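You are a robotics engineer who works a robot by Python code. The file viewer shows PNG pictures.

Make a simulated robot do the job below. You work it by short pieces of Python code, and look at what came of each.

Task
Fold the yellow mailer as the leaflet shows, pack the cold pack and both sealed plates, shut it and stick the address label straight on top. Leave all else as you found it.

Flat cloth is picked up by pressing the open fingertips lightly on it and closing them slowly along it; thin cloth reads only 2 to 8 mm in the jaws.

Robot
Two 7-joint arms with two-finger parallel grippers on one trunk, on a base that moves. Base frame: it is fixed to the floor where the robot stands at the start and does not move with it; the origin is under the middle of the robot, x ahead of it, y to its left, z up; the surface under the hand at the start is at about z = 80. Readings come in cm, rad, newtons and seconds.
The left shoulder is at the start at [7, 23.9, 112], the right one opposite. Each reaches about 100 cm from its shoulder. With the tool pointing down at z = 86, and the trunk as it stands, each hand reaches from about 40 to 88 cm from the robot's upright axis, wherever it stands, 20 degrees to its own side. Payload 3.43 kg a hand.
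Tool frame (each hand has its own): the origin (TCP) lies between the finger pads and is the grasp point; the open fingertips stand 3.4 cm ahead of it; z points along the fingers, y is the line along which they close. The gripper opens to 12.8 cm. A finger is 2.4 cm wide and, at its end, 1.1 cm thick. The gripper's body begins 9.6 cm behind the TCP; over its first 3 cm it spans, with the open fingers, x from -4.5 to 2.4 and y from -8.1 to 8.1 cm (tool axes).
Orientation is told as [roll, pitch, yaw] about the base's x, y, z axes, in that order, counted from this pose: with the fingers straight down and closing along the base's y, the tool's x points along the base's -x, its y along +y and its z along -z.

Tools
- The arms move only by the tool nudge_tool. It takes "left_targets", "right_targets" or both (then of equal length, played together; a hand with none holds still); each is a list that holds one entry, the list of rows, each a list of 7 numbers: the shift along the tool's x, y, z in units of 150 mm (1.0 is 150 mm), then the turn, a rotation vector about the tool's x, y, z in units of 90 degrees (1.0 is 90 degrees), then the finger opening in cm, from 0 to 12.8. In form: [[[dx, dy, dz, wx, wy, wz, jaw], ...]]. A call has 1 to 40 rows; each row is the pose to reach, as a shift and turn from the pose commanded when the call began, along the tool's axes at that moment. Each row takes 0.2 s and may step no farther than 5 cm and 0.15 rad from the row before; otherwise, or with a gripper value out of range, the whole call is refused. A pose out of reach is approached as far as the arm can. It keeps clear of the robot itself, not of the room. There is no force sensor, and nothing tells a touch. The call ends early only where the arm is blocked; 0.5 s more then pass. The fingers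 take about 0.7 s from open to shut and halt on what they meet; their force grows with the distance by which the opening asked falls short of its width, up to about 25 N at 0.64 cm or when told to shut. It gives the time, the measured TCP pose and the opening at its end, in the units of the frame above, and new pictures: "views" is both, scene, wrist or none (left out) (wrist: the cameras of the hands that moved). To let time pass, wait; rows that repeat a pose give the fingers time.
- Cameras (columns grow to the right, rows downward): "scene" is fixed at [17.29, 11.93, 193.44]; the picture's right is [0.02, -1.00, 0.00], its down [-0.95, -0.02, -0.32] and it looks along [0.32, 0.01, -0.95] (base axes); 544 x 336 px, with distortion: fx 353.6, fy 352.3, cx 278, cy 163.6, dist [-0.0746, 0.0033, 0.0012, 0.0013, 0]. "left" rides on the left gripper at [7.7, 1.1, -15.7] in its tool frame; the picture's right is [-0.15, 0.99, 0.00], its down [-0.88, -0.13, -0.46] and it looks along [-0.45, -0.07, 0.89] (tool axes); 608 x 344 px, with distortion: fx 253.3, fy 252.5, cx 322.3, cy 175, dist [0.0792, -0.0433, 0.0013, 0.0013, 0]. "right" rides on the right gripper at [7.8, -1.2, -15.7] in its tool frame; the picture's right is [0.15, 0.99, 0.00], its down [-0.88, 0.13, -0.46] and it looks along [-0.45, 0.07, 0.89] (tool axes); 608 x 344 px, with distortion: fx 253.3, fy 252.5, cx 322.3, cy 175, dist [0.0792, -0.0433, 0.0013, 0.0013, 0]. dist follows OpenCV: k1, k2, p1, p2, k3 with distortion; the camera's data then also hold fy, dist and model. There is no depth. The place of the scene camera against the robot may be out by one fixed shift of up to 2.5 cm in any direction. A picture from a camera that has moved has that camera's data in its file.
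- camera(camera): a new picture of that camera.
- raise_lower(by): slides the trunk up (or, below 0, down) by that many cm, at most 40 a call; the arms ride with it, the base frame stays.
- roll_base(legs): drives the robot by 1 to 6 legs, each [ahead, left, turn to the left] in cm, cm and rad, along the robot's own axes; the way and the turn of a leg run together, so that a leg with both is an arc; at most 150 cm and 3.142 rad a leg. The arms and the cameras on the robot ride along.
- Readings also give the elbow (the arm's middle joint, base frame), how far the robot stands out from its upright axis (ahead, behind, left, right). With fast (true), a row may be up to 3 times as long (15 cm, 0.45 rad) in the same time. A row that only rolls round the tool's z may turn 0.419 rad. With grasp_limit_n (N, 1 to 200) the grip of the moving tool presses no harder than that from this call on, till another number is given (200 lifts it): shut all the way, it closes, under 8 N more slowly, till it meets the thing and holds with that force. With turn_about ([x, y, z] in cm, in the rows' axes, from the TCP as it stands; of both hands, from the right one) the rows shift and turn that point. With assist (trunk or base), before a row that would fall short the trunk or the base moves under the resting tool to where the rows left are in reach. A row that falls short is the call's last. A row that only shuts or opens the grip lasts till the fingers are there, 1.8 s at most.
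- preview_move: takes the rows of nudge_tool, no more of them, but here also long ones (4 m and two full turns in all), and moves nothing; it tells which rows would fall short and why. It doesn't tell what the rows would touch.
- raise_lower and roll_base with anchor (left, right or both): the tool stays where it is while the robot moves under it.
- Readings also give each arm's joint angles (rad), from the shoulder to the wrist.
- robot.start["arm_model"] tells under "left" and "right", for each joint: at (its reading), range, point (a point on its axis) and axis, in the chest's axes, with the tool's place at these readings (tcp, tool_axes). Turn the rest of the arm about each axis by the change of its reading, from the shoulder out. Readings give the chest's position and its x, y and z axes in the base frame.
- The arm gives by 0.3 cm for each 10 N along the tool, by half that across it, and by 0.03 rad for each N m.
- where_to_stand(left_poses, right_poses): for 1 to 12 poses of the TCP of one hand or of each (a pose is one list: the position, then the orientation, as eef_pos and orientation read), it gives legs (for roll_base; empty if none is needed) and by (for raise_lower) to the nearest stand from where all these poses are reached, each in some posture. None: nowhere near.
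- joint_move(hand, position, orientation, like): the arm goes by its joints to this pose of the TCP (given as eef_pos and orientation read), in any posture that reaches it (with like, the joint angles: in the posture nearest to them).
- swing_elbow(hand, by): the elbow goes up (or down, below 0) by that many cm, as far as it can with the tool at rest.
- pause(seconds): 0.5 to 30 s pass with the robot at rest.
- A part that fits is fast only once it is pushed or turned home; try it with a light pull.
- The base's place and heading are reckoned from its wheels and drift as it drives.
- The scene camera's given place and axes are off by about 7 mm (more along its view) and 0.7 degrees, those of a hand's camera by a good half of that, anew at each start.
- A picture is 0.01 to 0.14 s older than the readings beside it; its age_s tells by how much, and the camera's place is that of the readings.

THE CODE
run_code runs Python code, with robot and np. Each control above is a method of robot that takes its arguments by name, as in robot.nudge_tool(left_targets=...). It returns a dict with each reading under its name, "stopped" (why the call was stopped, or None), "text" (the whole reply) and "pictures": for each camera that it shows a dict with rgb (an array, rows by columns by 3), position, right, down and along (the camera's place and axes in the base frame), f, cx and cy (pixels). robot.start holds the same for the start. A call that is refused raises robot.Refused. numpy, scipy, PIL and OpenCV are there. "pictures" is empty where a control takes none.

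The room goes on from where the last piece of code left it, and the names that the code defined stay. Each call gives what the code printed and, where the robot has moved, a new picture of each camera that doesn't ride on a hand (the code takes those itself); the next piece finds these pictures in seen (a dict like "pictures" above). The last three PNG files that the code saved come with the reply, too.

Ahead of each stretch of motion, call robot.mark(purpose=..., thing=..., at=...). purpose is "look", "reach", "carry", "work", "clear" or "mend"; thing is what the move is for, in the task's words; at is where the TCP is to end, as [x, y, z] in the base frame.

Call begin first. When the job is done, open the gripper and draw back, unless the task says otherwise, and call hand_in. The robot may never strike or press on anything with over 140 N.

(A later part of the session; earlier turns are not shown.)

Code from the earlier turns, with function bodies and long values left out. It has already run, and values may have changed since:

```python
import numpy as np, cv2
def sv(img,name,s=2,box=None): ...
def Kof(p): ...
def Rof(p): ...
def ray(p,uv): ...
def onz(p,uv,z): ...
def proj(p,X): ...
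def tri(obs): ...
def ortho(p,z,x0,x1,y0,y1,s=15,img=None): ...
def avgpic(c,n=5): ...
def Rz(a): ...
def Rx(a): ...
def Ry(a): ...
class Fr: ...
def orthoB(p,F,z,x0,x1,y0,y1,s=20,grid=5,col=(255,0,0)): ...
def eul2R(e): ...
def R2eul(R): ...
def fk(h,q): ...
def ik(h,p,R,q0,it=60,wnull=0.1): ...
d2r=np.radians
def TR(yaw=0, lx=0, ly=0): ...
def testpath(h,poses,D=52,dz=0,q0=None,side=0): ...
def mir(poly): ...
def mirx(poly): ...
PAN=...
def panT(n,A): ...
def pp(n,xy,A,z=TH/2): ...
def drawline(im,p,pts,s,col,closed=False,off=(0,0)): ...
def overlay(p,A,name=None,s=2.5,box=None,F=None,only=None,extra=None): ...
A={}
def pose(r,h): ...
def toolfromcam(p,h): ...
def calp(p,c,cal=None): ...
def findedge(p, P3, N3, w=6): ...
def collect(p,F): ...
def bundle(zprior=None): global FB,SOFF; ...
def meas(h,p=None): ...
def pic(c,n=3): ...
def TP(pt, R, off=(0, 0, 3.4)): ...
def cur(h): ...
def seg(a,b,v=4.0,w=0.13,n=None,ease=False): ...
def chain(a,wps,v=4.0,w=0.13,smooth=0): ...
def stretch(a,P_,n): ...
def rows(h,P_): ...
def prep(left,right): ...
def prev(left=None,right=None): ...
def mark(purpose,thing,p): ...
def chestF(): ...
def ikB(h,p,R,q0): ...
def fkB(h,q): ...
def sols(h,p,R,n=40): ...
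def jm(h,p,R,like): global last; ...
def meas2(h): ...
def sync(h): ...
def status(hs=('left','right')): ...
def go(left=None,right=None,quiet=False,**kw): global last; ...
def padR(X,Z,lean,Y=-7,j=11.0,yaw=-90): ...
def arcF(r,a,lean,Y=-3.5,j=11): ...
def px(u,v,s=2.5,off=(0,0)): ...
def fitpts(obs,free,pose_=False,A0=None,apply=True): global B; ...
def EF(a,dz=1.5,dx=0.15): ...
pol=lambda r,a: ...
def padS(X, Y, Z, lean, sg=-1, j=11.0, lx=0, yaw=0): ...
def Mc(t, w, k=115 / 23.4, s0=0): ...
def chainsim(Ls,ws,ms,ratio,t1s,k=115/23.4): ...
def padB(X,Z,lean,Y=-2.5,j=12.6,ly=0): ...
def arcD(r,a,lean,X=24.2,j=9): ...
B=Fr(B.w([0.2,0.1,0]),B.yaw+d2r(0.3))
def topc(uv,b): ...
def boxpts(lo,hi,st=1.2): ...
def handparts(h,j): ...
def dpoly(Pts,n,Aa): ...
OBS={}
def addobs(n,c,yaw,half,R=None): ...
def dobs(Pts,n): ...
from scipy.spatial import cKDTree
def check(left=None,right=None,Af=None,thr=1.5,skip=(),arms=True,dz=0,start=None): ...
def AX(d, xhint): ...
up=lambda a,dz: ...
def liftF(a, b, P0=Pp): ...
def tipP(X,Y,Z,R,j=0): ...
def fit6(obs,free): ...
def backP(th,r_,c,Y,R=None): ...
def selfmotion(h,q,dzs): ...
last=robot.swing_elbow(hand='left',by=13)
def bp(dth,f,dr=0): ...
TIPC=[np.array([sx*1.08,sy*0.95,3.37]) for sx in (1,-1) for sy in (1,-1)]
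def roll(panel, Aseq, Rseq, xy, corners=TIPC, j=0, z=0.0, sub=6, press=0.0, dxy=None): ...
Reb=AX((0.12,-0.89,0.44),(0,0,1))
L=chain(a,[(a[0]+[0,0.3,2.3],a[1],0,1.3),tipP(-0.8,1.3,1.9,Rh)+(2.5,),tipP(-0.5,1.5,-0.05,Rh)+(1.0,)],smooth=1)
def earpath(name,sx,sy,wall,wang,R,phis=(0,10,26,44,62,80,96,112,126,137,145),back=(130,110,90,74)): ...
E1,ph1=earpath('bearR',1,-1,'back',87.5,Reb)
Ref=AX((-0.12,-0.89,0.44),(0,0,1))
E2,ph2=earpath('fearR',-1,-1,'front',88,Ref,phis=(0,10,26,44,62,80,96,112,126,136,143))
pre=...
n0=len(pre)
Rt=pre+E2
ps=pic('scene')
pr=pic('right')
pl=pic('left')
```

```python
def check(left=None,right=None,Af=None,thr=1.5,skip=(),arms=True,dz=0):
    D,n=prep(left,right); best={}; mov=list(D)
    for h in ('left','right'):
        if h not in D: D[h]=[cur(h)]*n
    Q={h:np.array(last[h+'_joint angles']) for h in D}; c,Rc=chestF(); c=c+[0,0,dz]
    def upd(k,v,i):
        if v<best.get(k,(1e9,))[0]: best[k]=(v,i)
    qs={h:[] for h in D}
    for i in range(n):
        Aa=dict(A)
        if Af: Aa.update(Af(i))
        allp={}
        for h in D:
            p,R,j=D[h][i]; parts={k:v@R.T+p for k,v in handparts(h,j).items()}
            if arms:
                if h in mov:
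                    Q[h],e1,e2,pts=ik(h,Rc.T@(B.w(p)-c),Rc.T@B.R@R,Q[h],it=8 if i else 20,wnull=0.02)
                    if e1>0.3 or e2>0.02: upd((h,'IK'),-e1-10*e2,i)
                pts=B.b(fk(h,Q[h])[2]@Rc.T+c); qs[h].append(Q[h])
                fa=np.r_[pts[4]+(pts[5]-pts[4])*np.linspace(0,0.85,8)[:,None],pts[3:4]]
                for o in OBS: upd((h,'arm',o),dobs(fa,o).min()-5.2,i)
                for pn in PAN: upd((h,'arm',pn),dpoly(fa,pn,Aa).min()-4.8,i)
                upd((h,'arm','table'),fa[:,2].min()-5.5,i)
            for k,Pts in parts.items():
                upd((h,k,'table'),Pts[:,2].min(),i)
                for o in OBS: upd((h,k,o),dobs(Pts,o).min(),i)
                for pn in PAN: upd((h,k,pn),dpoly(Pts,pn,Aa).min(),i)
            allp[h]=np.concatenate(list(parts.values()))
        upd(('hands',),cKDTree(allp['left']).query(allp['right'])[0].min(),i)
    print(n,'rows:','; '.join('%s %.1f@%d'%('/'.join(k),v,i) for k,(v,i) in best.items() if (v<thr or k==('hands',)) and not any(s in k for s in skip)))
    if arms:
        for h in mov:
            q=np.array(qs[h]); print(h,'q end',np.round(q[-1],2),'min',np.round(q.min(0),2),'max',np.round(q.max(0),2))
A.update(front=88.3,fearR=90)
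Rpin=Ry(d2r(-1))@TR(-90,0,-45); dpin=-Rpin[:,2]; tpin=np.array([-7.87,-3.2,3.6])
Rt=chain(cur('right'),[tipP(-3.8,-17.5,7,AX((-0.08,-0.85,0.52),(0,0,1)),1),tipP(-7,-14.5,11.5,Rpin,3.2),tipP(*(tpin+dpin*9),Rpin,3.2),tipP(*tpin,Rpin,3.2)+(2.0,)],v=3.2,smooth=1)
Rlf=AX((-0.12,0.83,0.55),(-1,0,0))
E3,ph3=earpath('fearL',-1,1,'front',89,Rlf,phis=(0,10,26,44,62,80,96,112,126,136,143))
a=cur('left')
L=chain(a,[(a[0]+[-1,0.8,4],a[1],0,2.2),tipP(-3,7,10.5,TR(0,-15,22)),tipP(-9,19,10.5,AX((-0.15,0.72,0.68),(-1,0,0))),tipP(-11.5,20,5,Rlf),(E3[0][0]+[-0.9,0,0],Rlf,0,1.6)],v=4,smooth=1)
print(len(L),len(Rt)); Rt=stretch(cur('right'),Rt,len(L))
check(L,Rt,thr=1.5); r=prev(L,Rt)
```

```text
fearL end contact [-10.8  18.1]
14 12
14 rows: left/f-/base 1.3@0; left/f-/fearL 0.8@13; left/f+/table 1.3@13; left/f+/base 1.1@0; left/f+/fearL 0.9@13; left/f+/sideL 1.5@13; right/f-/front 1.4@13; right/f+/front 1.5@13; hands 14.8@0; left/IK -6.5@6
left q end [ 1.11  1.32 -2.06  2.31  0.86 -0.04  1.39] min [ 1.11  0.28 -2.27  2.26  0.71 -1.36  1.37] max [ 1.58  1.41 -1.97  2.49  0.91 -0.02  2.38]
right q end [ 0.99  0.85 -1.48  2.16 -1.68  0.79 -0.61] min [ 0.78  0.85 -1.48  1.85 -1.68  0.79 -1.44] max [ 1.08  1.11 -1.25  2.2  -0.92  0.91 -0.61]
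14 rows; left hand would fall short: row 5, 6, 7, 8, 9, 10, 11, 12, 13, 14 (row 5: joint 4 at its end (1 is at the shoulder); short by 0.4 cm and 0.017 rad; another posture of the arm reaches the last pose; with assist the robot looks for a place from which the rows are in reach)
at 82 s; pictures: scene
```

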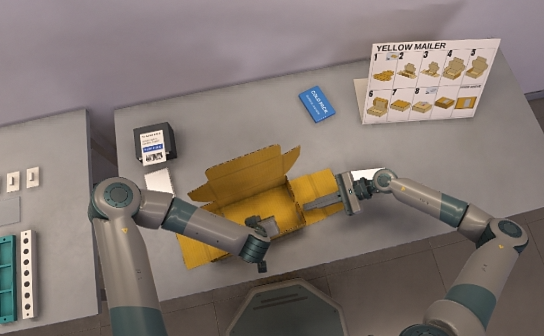

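```python
print(np.degrees(B.yaw-last['robot x, y, heading'][2]),np.round(B.b(last['chest position']),1))
Rw=AX((0.1,0.76,0.64),(-1,0,0))
L=chain(a,[(a[0]+[0.2,0.8,4],TR(0,-16,10),0,2.2),tipP(0.3,7,10,TR(0,-4,25)),tipP(2,20,9.5,AX((0.05,0.66,0.75),(-1,0,0))),tipP(8,25,7,Rw)],v=4,smooth=1)
Rt=chain(cur('right'),[tipP(-3.8,-17.5,7,AX((-0.08,-0.85,0.52),(0,0,1)),1),tipP(-7,-14.5,11.5,Rpin,3.2),tipP(*(tpin+dpin*9),Rpin,3.2),tipP(*tpin,Rpin,3.2)+(2.0,)],v=3.2,smooth=1)
print(len(L),len(Rt)); L=stretch(a,L,len(Rt))
check(L,Rt,thr=2); r=prev(L,Rt)
if 'every row' in r['text']:
    mark('reach','front wall of the yellow mailer',Rt[-1][0])
    go(L,Rt)
    ps=pic('scene'); pr=pic('right'); pl=pic('left')
    overlay(pr,A,'r.png',2.5); overlay(pl,A,'l.png',2.5)
```

```text
9.363519852860215 [-47.8   7.   43.6]
12 12
12 rows: left/f-/table 1.5@0; left/f-/base 1.3@0; left/f+/table 1.4@0; left/f+/base 1.1@0; right/f-/front 1.4@10; right/f+/front 1.5@11; right/f+/fearR 2.0@6; hands 15.0@0
left q end [ 1.32  1.19 -1.78  1.76  2.38 -0.82  0.14] min [ 1.32  0.31 -2.09  1.76  0.83 -1.27  0.14] max [ 1.65  1.21 -1.78  2.3   2.38 -0.62  2.32]
right q end [ 0.99  0.85 -1.48  2.16 -1.68  0.79 -0.61] min [ 0.79  0.85 -1.48  1.86 -1.68  0.79 -1.43] max [ 1.08  1.11 -1.25  2.2  -0.93  0.91 -0.61]
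12 rows; every row is in reach
left tcp [ 8.31 27.56  9.25] cam-cmd [-0.03 -0.02  0.07] eef-cmd [-0.03  0.21  0.05] rot [-0.001 -0.003  0.001] jaw 0.0 q [ 1.41  1.19 -1.9   1.78  2.42 -0.78  0.11]
right tcp [-7.72 -5.5   5.92] cam-cmd [ 0.19  0.11 -0.08] eef-cmd [ 0.12  0.14 -0.08] rot [0.003 0.004 0.003] jaw 3.2 q [ 0.98  0.86 -1.47  2.16 -1.68  0.79 -0.62]
at 86 s; pictures: scene, r.png, l.png
```

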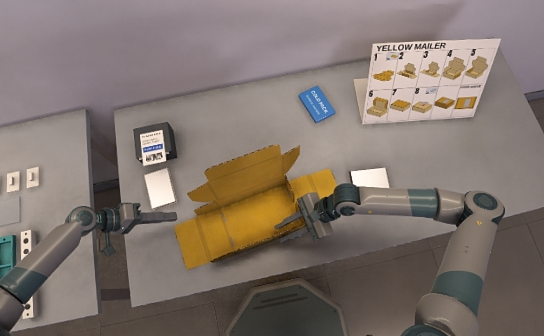

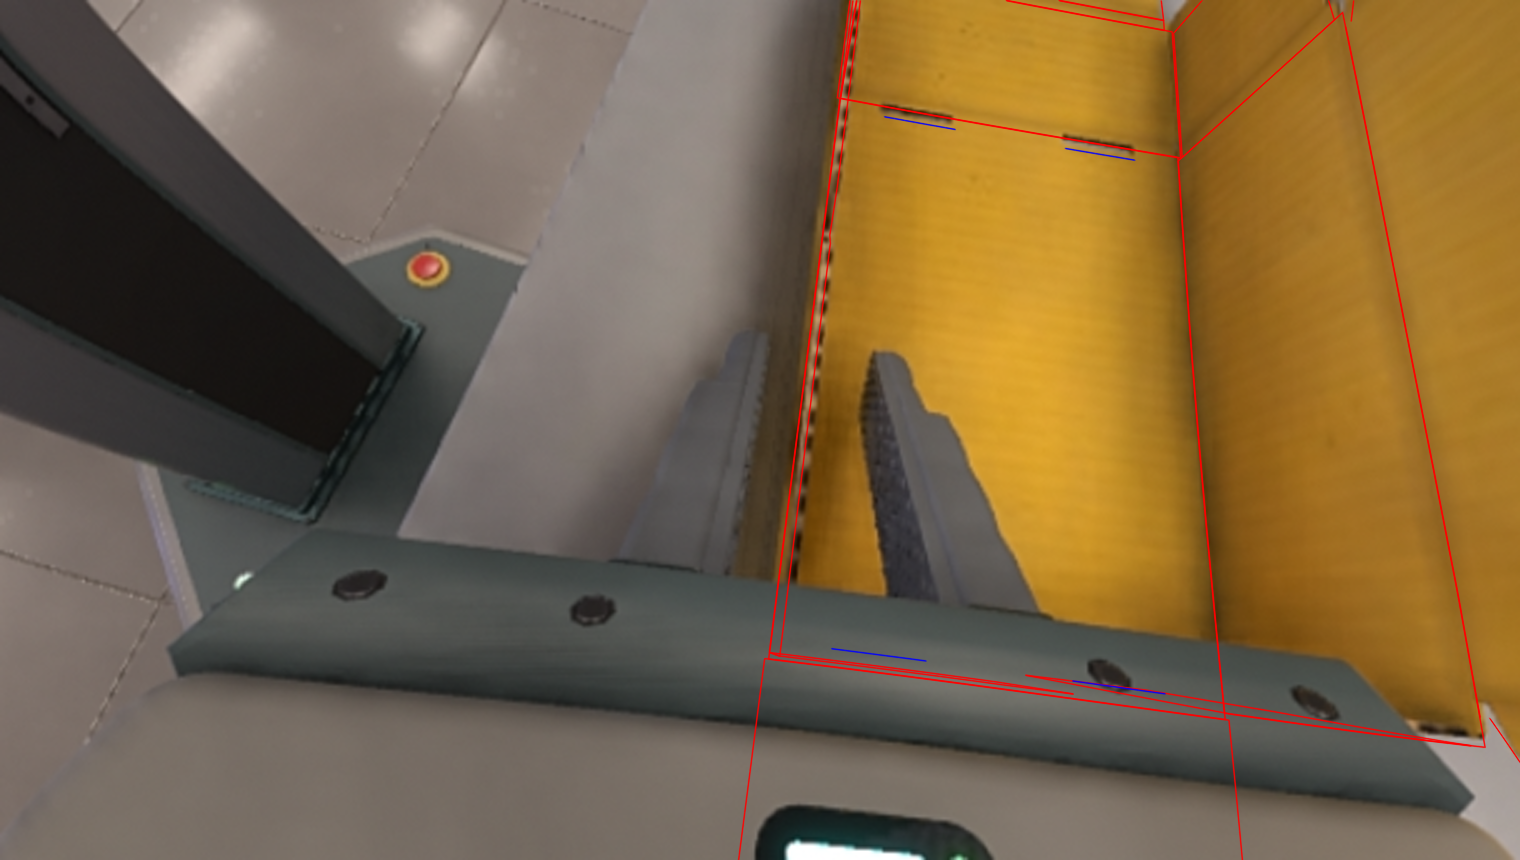

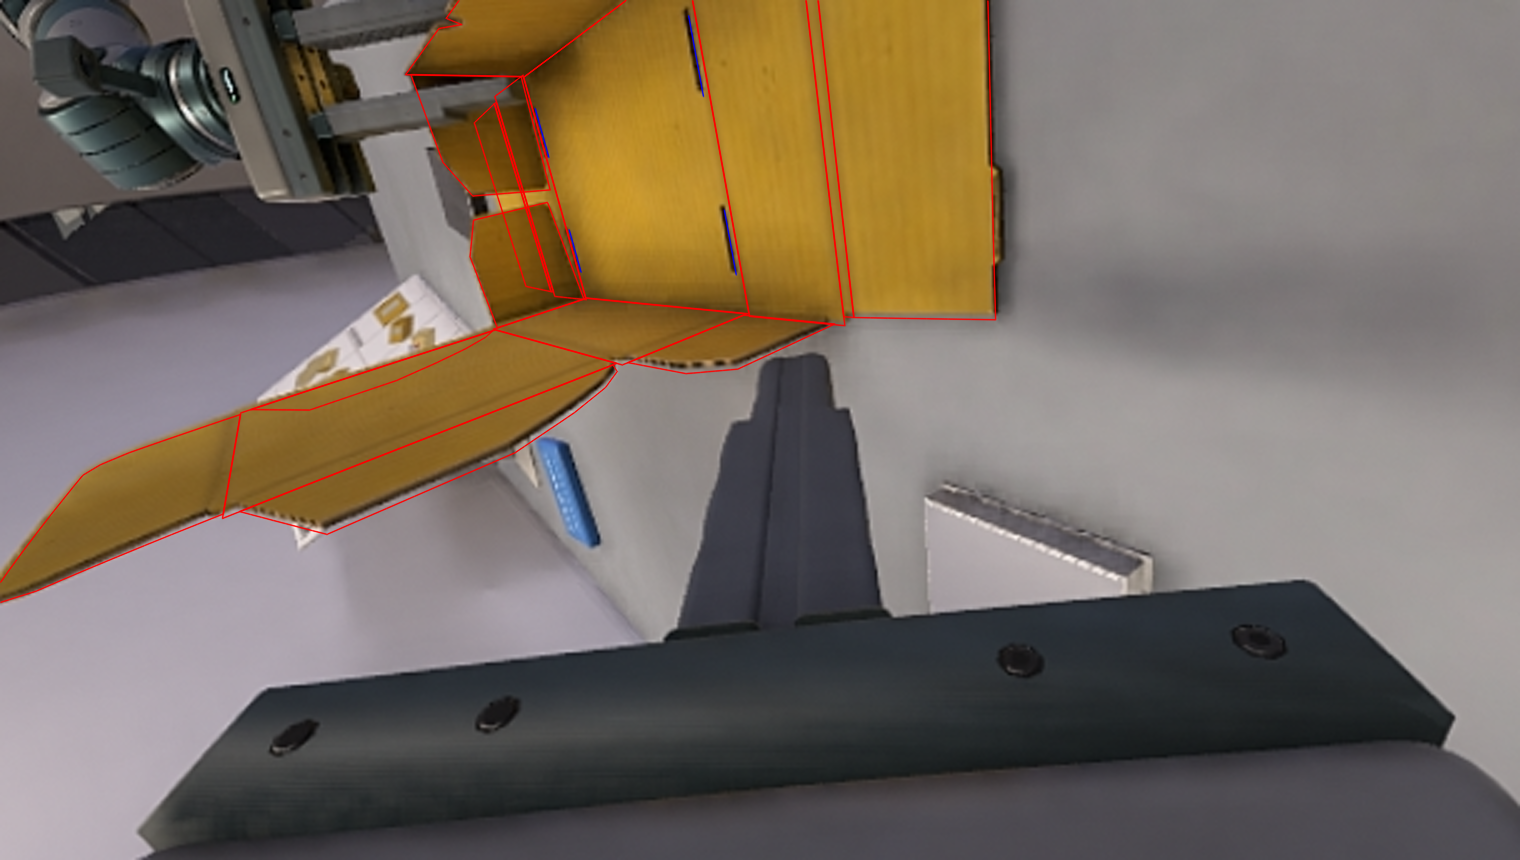

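```python
B0=Fr([36.8,17.65,B.o[2]],d2r(14.0)); Bt=Fr(B0.w([1.5,0.4,0]),d2r(14.0)); print(np.round(B.b(Bt.o),2),np.degrees(Bt.yaw-B.yaw))
def carry(P0,Fto,f,dz=0):
    t=B.b(Fto.o)*f; R=Rz((Fto.yaw-B.yaw)*f); return (R@P0[0]+t+[0,0,dz],R@P0[1],P0[2])
a=cur('right'); Pn=(a[0],a[1],0)
Rt=[(a[0],a[1],1.2),Pn,Pn]+[carry(Pn,Bt,f,dz) for f,dz in ((0.12,0.1),(0.4,0.12),(0.7,0.12),(0.92,0.1),(1,0),(1,-0.25),(1,-0.42))]
for f in (0,0.5,1):
    t=B.b(Bt.o)*f; R=Rz((Bt.yaw-B.yaw)*f); P_=pp('innerR',[(-7.2,-27.7),(0,-27.7),(7.2,-27.7)],A)@R.T+t; Q_=pp('innerL',[(0,27.7),(7.2,27.7)],A)@R.T+t; print(np.round(dobs(P_,'plateR'),1),np.round(dobs(Q_,'plateL'),1))
mark('work','square up and hold the yellow mailer',Rt[-1][0])
go(None,Rt)
B=Bt; A['front']=89
ps=pic('scene'); pr=pic('right'); pl=pic('left')
overlay(pr,A,'r.png',2.5); overlay(pl,A,'l.png',2.5)
```

```text
[ 0.07 -0.45  0.  ] -8.999915376973807
[4.1 4.  6. ] [14.7  7.5]
[6.  3.4 4.4] [12.4  5.2]
[8.1 3.  3.4] [10.2  3.1]
left tcp [ 8.29 27.56  9.27] cam-cmd [-0.05 -0.02  0.09] eef-cmd [-0.05  0.21  0.06] rot [-0.001 -0.004  0.001] jaw 0.0 q [ 1.41  1.19 -1.9   1.78  2.42 -0.78  0.12]
right tcp [-8.54 -4.62  6.03] cam-cmd [0.08 0.13 0.44] eef-cmd [0.27 0.08 0.45] rot [ 0.001 -0.002  0.005] jaw 0.25 q [ 0.92  0.87 -1.46  2.25 -1.94  0.76 -0.3 ]
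at 89 s; pictures: scene, r.png, l.png
```

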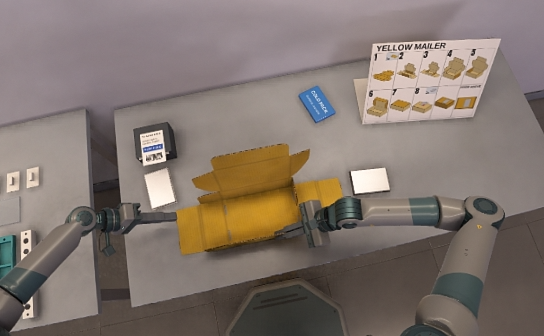

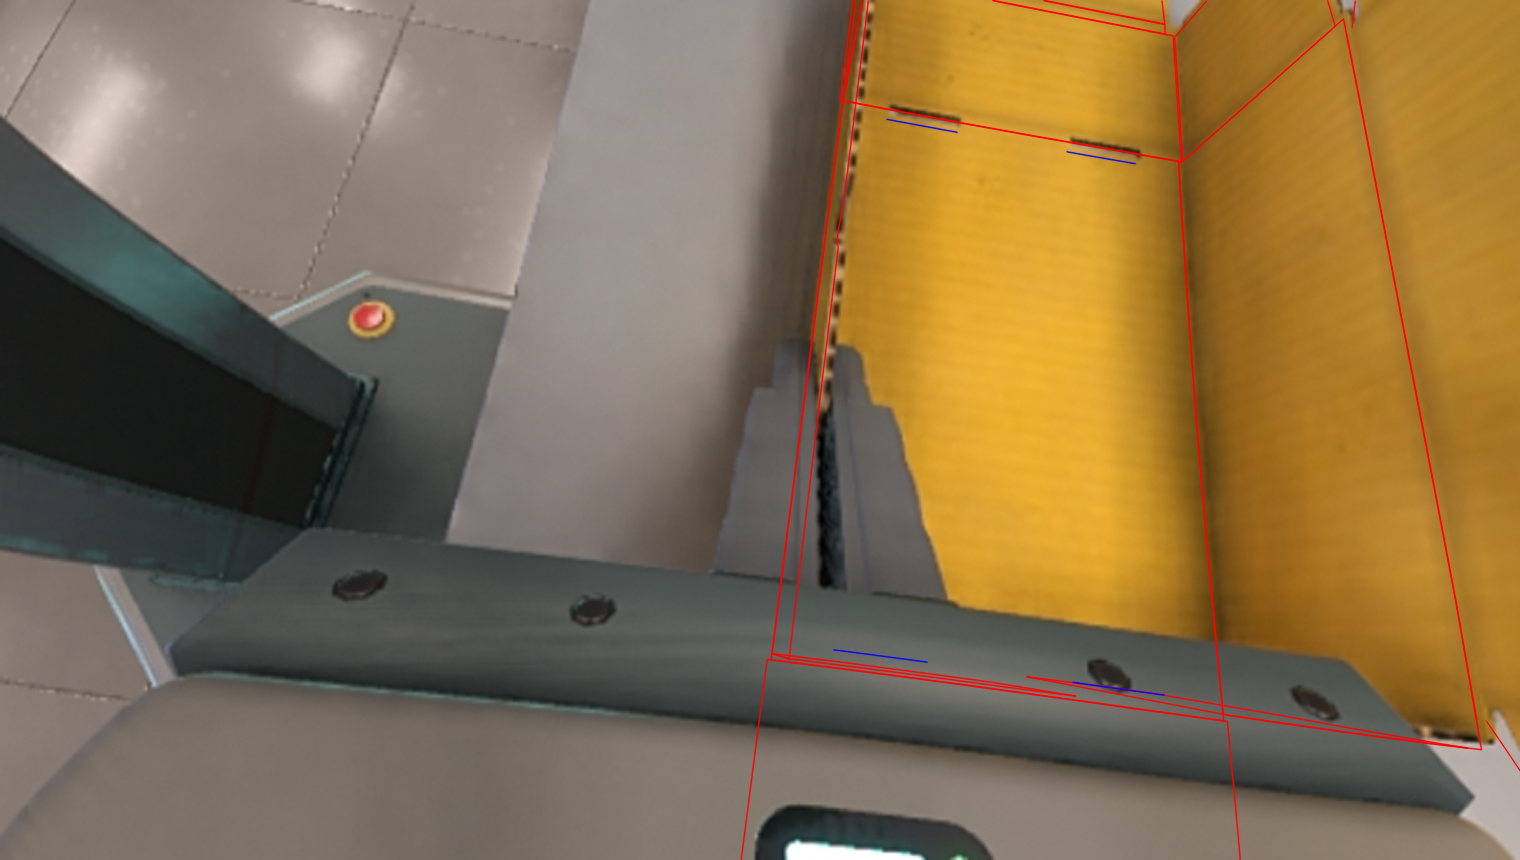

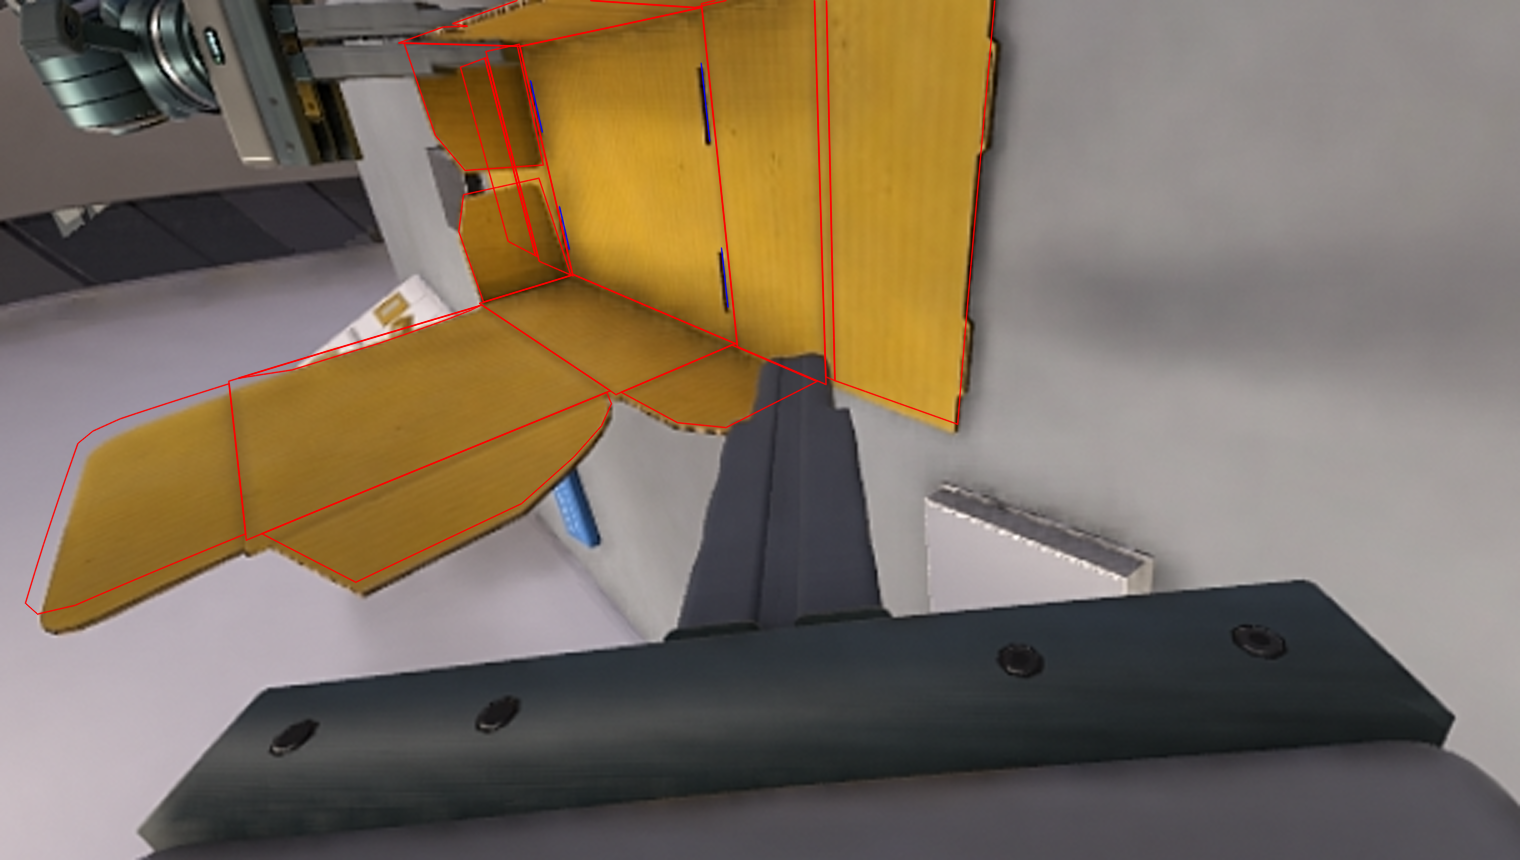

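```python
obs=[(pl,'base',(-5.77,11.3),px(700,66)),(pl,'base',(5.77,11.3),px(726,312)),(pl,'innerL',(7.23,27.5),px(956,431)),(pl,'back',(15.27,11.68),px(616,398)),(pl,'lid',(30.55,11.03),px(247,553)),(pl,'back',(15.27,-11.68),px(481,305)),
(pr,'base',(-5.77,11.5),px(891,109)),(pr,'base',(5.77,11.5),px(1140,154)),(pr,'back',(15.27,-11.68),px(1490,742))]
fitpts(obs,['back','lid'],True)
ph=[0,10,26,44,62,80,96,112,126,137,144,130,110,90,74]
az=np.interp(np.arange(15),[0,2,8,11,14],[0.12,0.12,-0.12,-0.12,-0.06])
Rs=[AX((x,0.83,0.55),(-1,0,0)) for x in az]
E4=roll('bearL',[{'back':86.5,'bearL':f} for f in ph],Rs,(7.81+3.0,11.68+6.4))
pre=chain(cur('left'),[tipP(10.8,22,4.2,Rs[0]),(E4[0][0]+[1.2,0.3,0.1],Rs[0],0,2),(E4[0][0]+[0.4,0,0],Rs[0],0,1.3)],v=3,smooth=1)
n0=len(pre); L=pre+E4
check(L,None,Af=lambda i:{'back':85 if i<n0 else 86.5,'bearL':0 if i<n0 else (ph[i-n0] if i-n0<11 else max(90,ph[i-n0]))},thr=1.5,skip=('right',)); r=prev(L)
```

```text
{'back': np.float64(83.54), 'lid': np.float64(0.28), 'dx': np.float64(0.2), 'dy': np.float64(0.16), 'dyaw': np.float64(-0.02)} res [ 1.1  0.5  1.3 -0.4  2.4 -0.2  0.8  0.6  1.7 -1.4 -0.1  0.6  0.1  1.8
 -0.2  1.6 -0.7  0.3]
bearL end contact [10.8 18.1]
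22 rows: left/f-/bearL -0.1@12; left/f+/table 1.3@7; left/f+/base 1.4@17; left/f+/bearL 0.0@7; left/f+/sideL 1.2@8; left/f+/spineL 1.3@8; left/body/dustL 1.3@17; hands 14.8@16
left q end [ 1.    1.03 -1.54  1.84  2.2  -0.59  0.2 ] min [ 1.    0.88 -1.81  1.34  2.06 -1.06 -0.11] max [ 1.33  1.12 -1.54  1.9   2.53 -0.41  0.39]
22 rows; every row is in reach
at 89 s; pictures: scene
```

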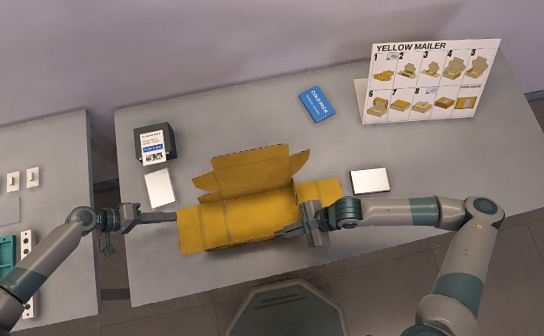

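```python
import inspect
print(A)
print(B.o,B.yaw)
print(TIPC)
status()
p=pic('scene'); overlay(p,A,'s.png')
pl=pic('left'); overlay(pl,A,'l.png')
pr=pic('right'); overlay(pr,A,'r.png')
```

```text
{'front': 89, 'dustR': np.float64(-19.874988154503693), 'back': np.float64(83.5367150716749), 'lid': np.float64(0.28447625874637805), 'tuck': 0, 'bearR': np.float64(92.47473242088634), 'fearR': 90}
[38.31063658 18.60761361 79.98      ] 0.24397920458070074
[array([1.08, 0.95, 3.37]), array([ 1.08, -0.95,  3.37]), array([-1.08,  0.95,  3.37]), array([-1.08, -0.95,  3.37])]
left tcp [ 3.53 28.79  9.27] cam-cmd [-0.04 -0.03  0.09] eef-cmd [-0.08  0.2   0.06] rot [ 0.    -0.004  0.001] jaw 0.0 q [ 1.41  1.19 -1.9   1.78  2.42 -0.78  0.12]
right tcp [-8.05 -5.63  6.03] cam-cmd [0.06 0.14 0.44] eef-cmd [0.25 0.12 0.45] rot [ 0.001 -0.001  0.005] jaw 0.25 q [ 0.92  0.87 -1.46  2.25 -1.94  0.76 -0.3 ]
at 89 s; pictures: s.png, l.png, r.png
```

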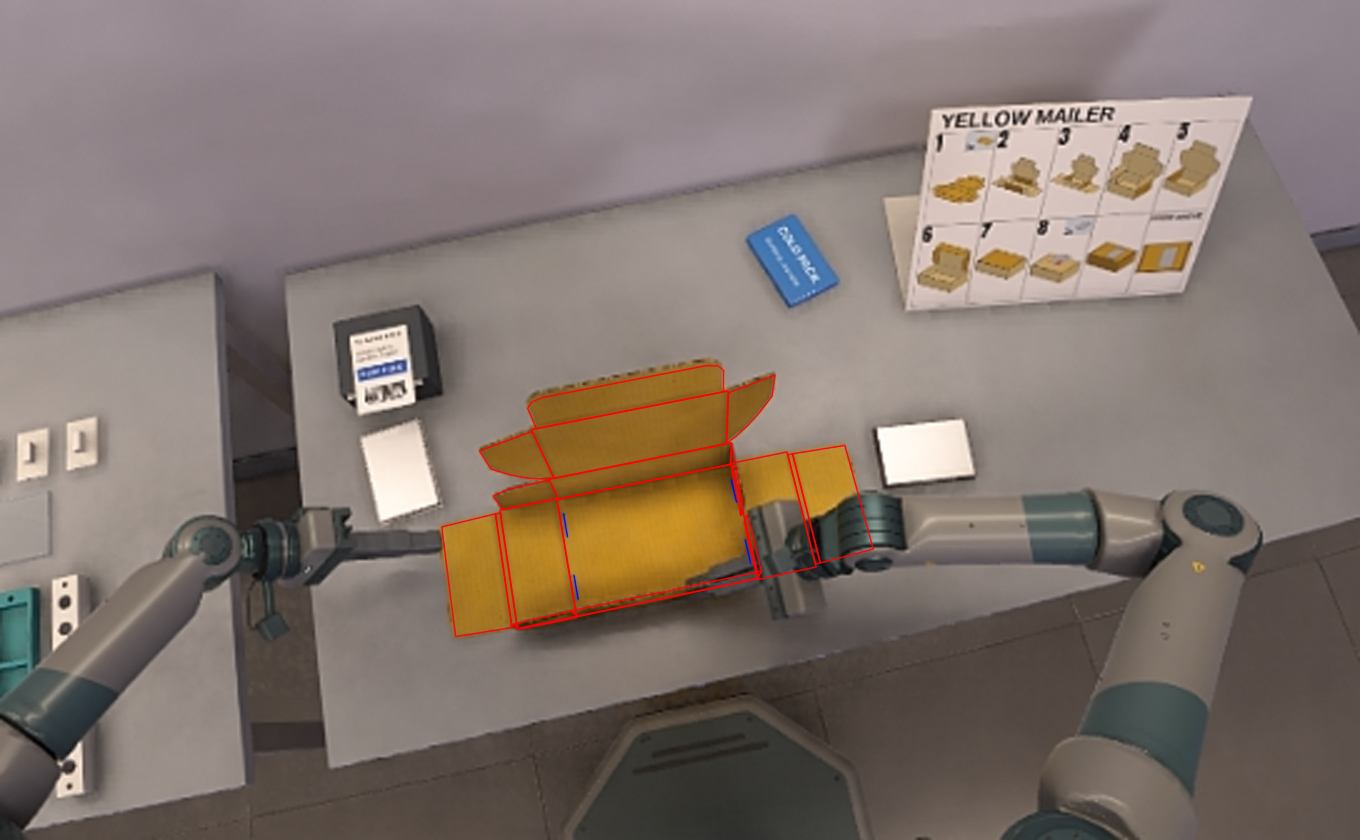

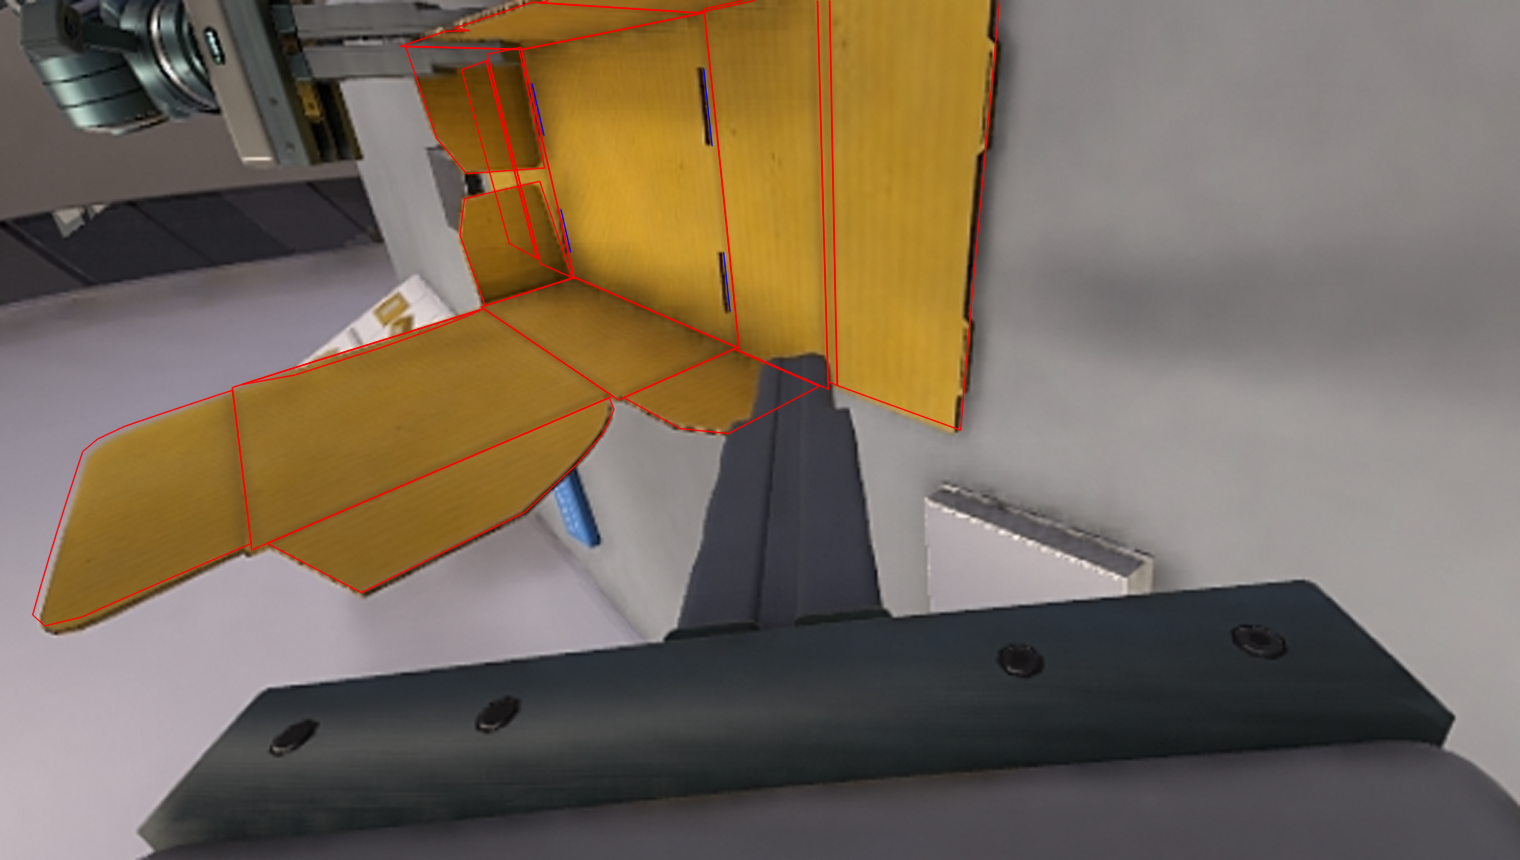

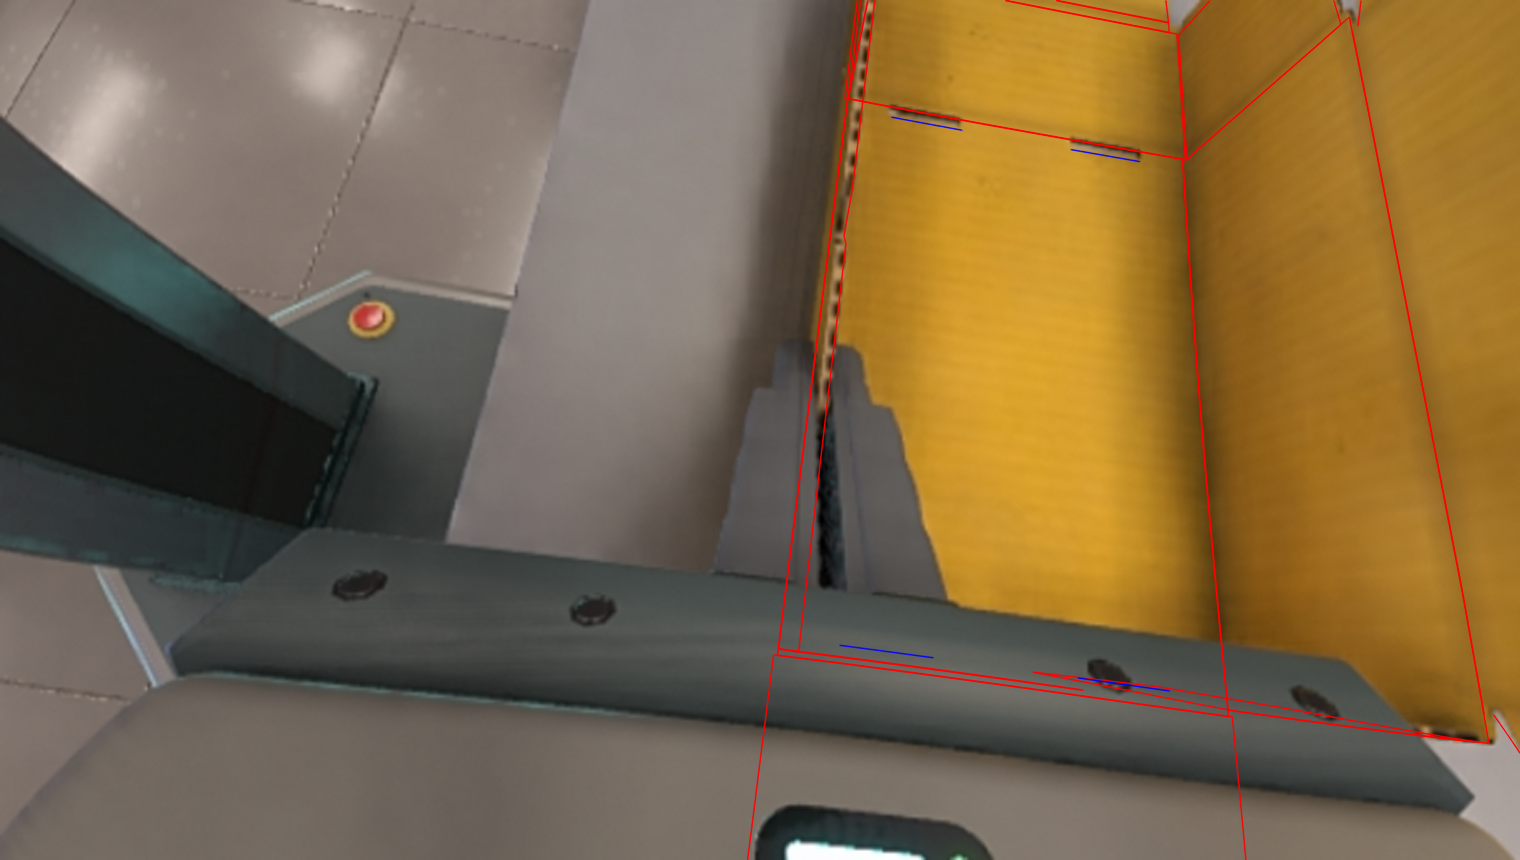

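```python
for p_,R_,j_ in L: print(np.round(p_+R_@[0,0,3.4],1),np.round(-R_[:,2],2),np.round(R_[:,0],2))
Rlf=AX((-0.12,0.83,0.55),(-1,0,0))
E,ph=earpath('fearL',-1,1,'front',89,Rlf,phis=(0,10,26,44,62,80,96,112,126,136,143))
for (p_,R_,j_),f in zip(E,ph): print(f,np.round(p_+R_@[0,0,3.4],1))
```

```text
[ 5.4 25.1  6.3] [0.01 0.79 0.62] [-1.   -0.04  0.07]
[ 7.2 24.1  5.6] [0.05 0.8  0.6 ] [-1.    0.01  0.07]
[ 9.  23.   4.9] [0.08 0.82 0.57] [-1.    0.05  0.07]
[10.3 21.9  4.1] [0.11 0.82 0.55] [-0.99  0.09  0.07]
[10.6 20.4  3.3] [0.12 0.83 0.55] [-0.99  0.1   0.07]
[10.3 19.1  2.6] [0.12 0.83 0.55] [-0.99  0.1   0.07]
[ 9.6 18.5  2.2] [0.12 0.83 0.55] [-0.99  0.1   0.07]
[ 9.2 18.5  2.2] [0.12 0.83 0.55] [-0.99  0.1   0.07]
[ 8.1 18.4  2.3] [0.12 0.83 0.55] [-0.99  0.1   0.07]
[ 6.4 17.9  2.4] [0.12 0.83 0.55] [-0.99  0.1   0.07]
[ 4.7 16.8  2.5] [0.08 0.83 0.55] [-1.    0.07  0.04]
[ 3.5 15.3  2.6] [0.04 0.83 0.55] [-1.    0.03  0.02]
[ 2.8 13.4  2.7] [-0.    0.83  0.55] [-1. -0.  0.]
[ 2.7 11.8  2.7] [-0.04  0.83  0.55] [-1.   -0.03 -0.02]
[ 2.9 10.7  2.7] [-0.08  0.83  0.55] [-1.   -0.07 -0.04]
[3.4 9.7 2.6] [-0.12  0.83  0.55] [-0.99 -0.1  -0.07]
[3.9 9.1 2.6] [-0.12  0.83  0.55] [-0.99 -0.1  -0.07]
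[4.3 8.7 2.6] [-0.12  0.83  0.55] [-0.99 -0.1  -0.07]
[3.6 9.5 2.6] [-0.12  0.83  0.55] [-0.99 -0.1  -0.07]
[ 2.9 10.8  2.7] [-0.1   0.83  0.55] [-0.99 -0.08 -0.06]
[ 2.7 12.4  2.7] [-0.08  0.83  0.55] [-1.   -0.07 -0.04]
[ 3.  14.1  2.7] [-0.06  0.83  0.55] [-1.   -0.05 -0.03]
fearL end contact [-10.8  18.1]
0 [-9.1 18.5  2.3]
10 [-8.  18.4  2.3]
26 [-6.3 17.9  2.3]
44 [-4.6 16.8  2.3]
62 [-3.3 15.2  2.4]
80 [-2.7 13.3  2.4]
96 [-2.6 12.   2.4]
112 [-2.8 10.8  2.4]
126 [-3.3  9.9  2.4]
136 [-3.7  9.3  2.4]
143 [-4.1  9.   2.3]
130 [-3.4  9.7  2.4]
110 [-2.8 11.   2.4]
90 [-2.5 12.4  2.4]
74 [-2.8 14.   2.4]
at 89 s; pictures: none, as the robot has not moved
```

```python
mark('work','back left ear of the mailer',L[-1][0]); go(L)
A['bearL']=90
p=pic('scene'); overlay(p,A,'s.png',s=4,box=(150,120,370,270))
pl=pic('left'); overlay(pl,A,'l.png')
pr=pic('right'); overlay(pr,A,'r.png')
```

```text
left tcp [ 2.89 17.14  4.69] cam-cmd [0.12 0.17 0.14] eef-cmd [0.07 0.23 0.01] rot [ 0.003 -0.004  0.   ] jaw 0.0 q [ 1.17  1.03 -1.76  1.86  2.34 -0.51  0.09]
right tcp [-7.96 -5.68  6.03] cam-cmd [0.15 0.09 0.45] eef-cmd [0.28 0.12 0.45] rot [ 0.005 -0.001  0.002] jaw 0.25 q [ 0.92  0.87 -1.46  2.26 -1.95  0.76 -0.3 ]
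at 94 s; pictures: scene, s.png, l.png, r.png
```

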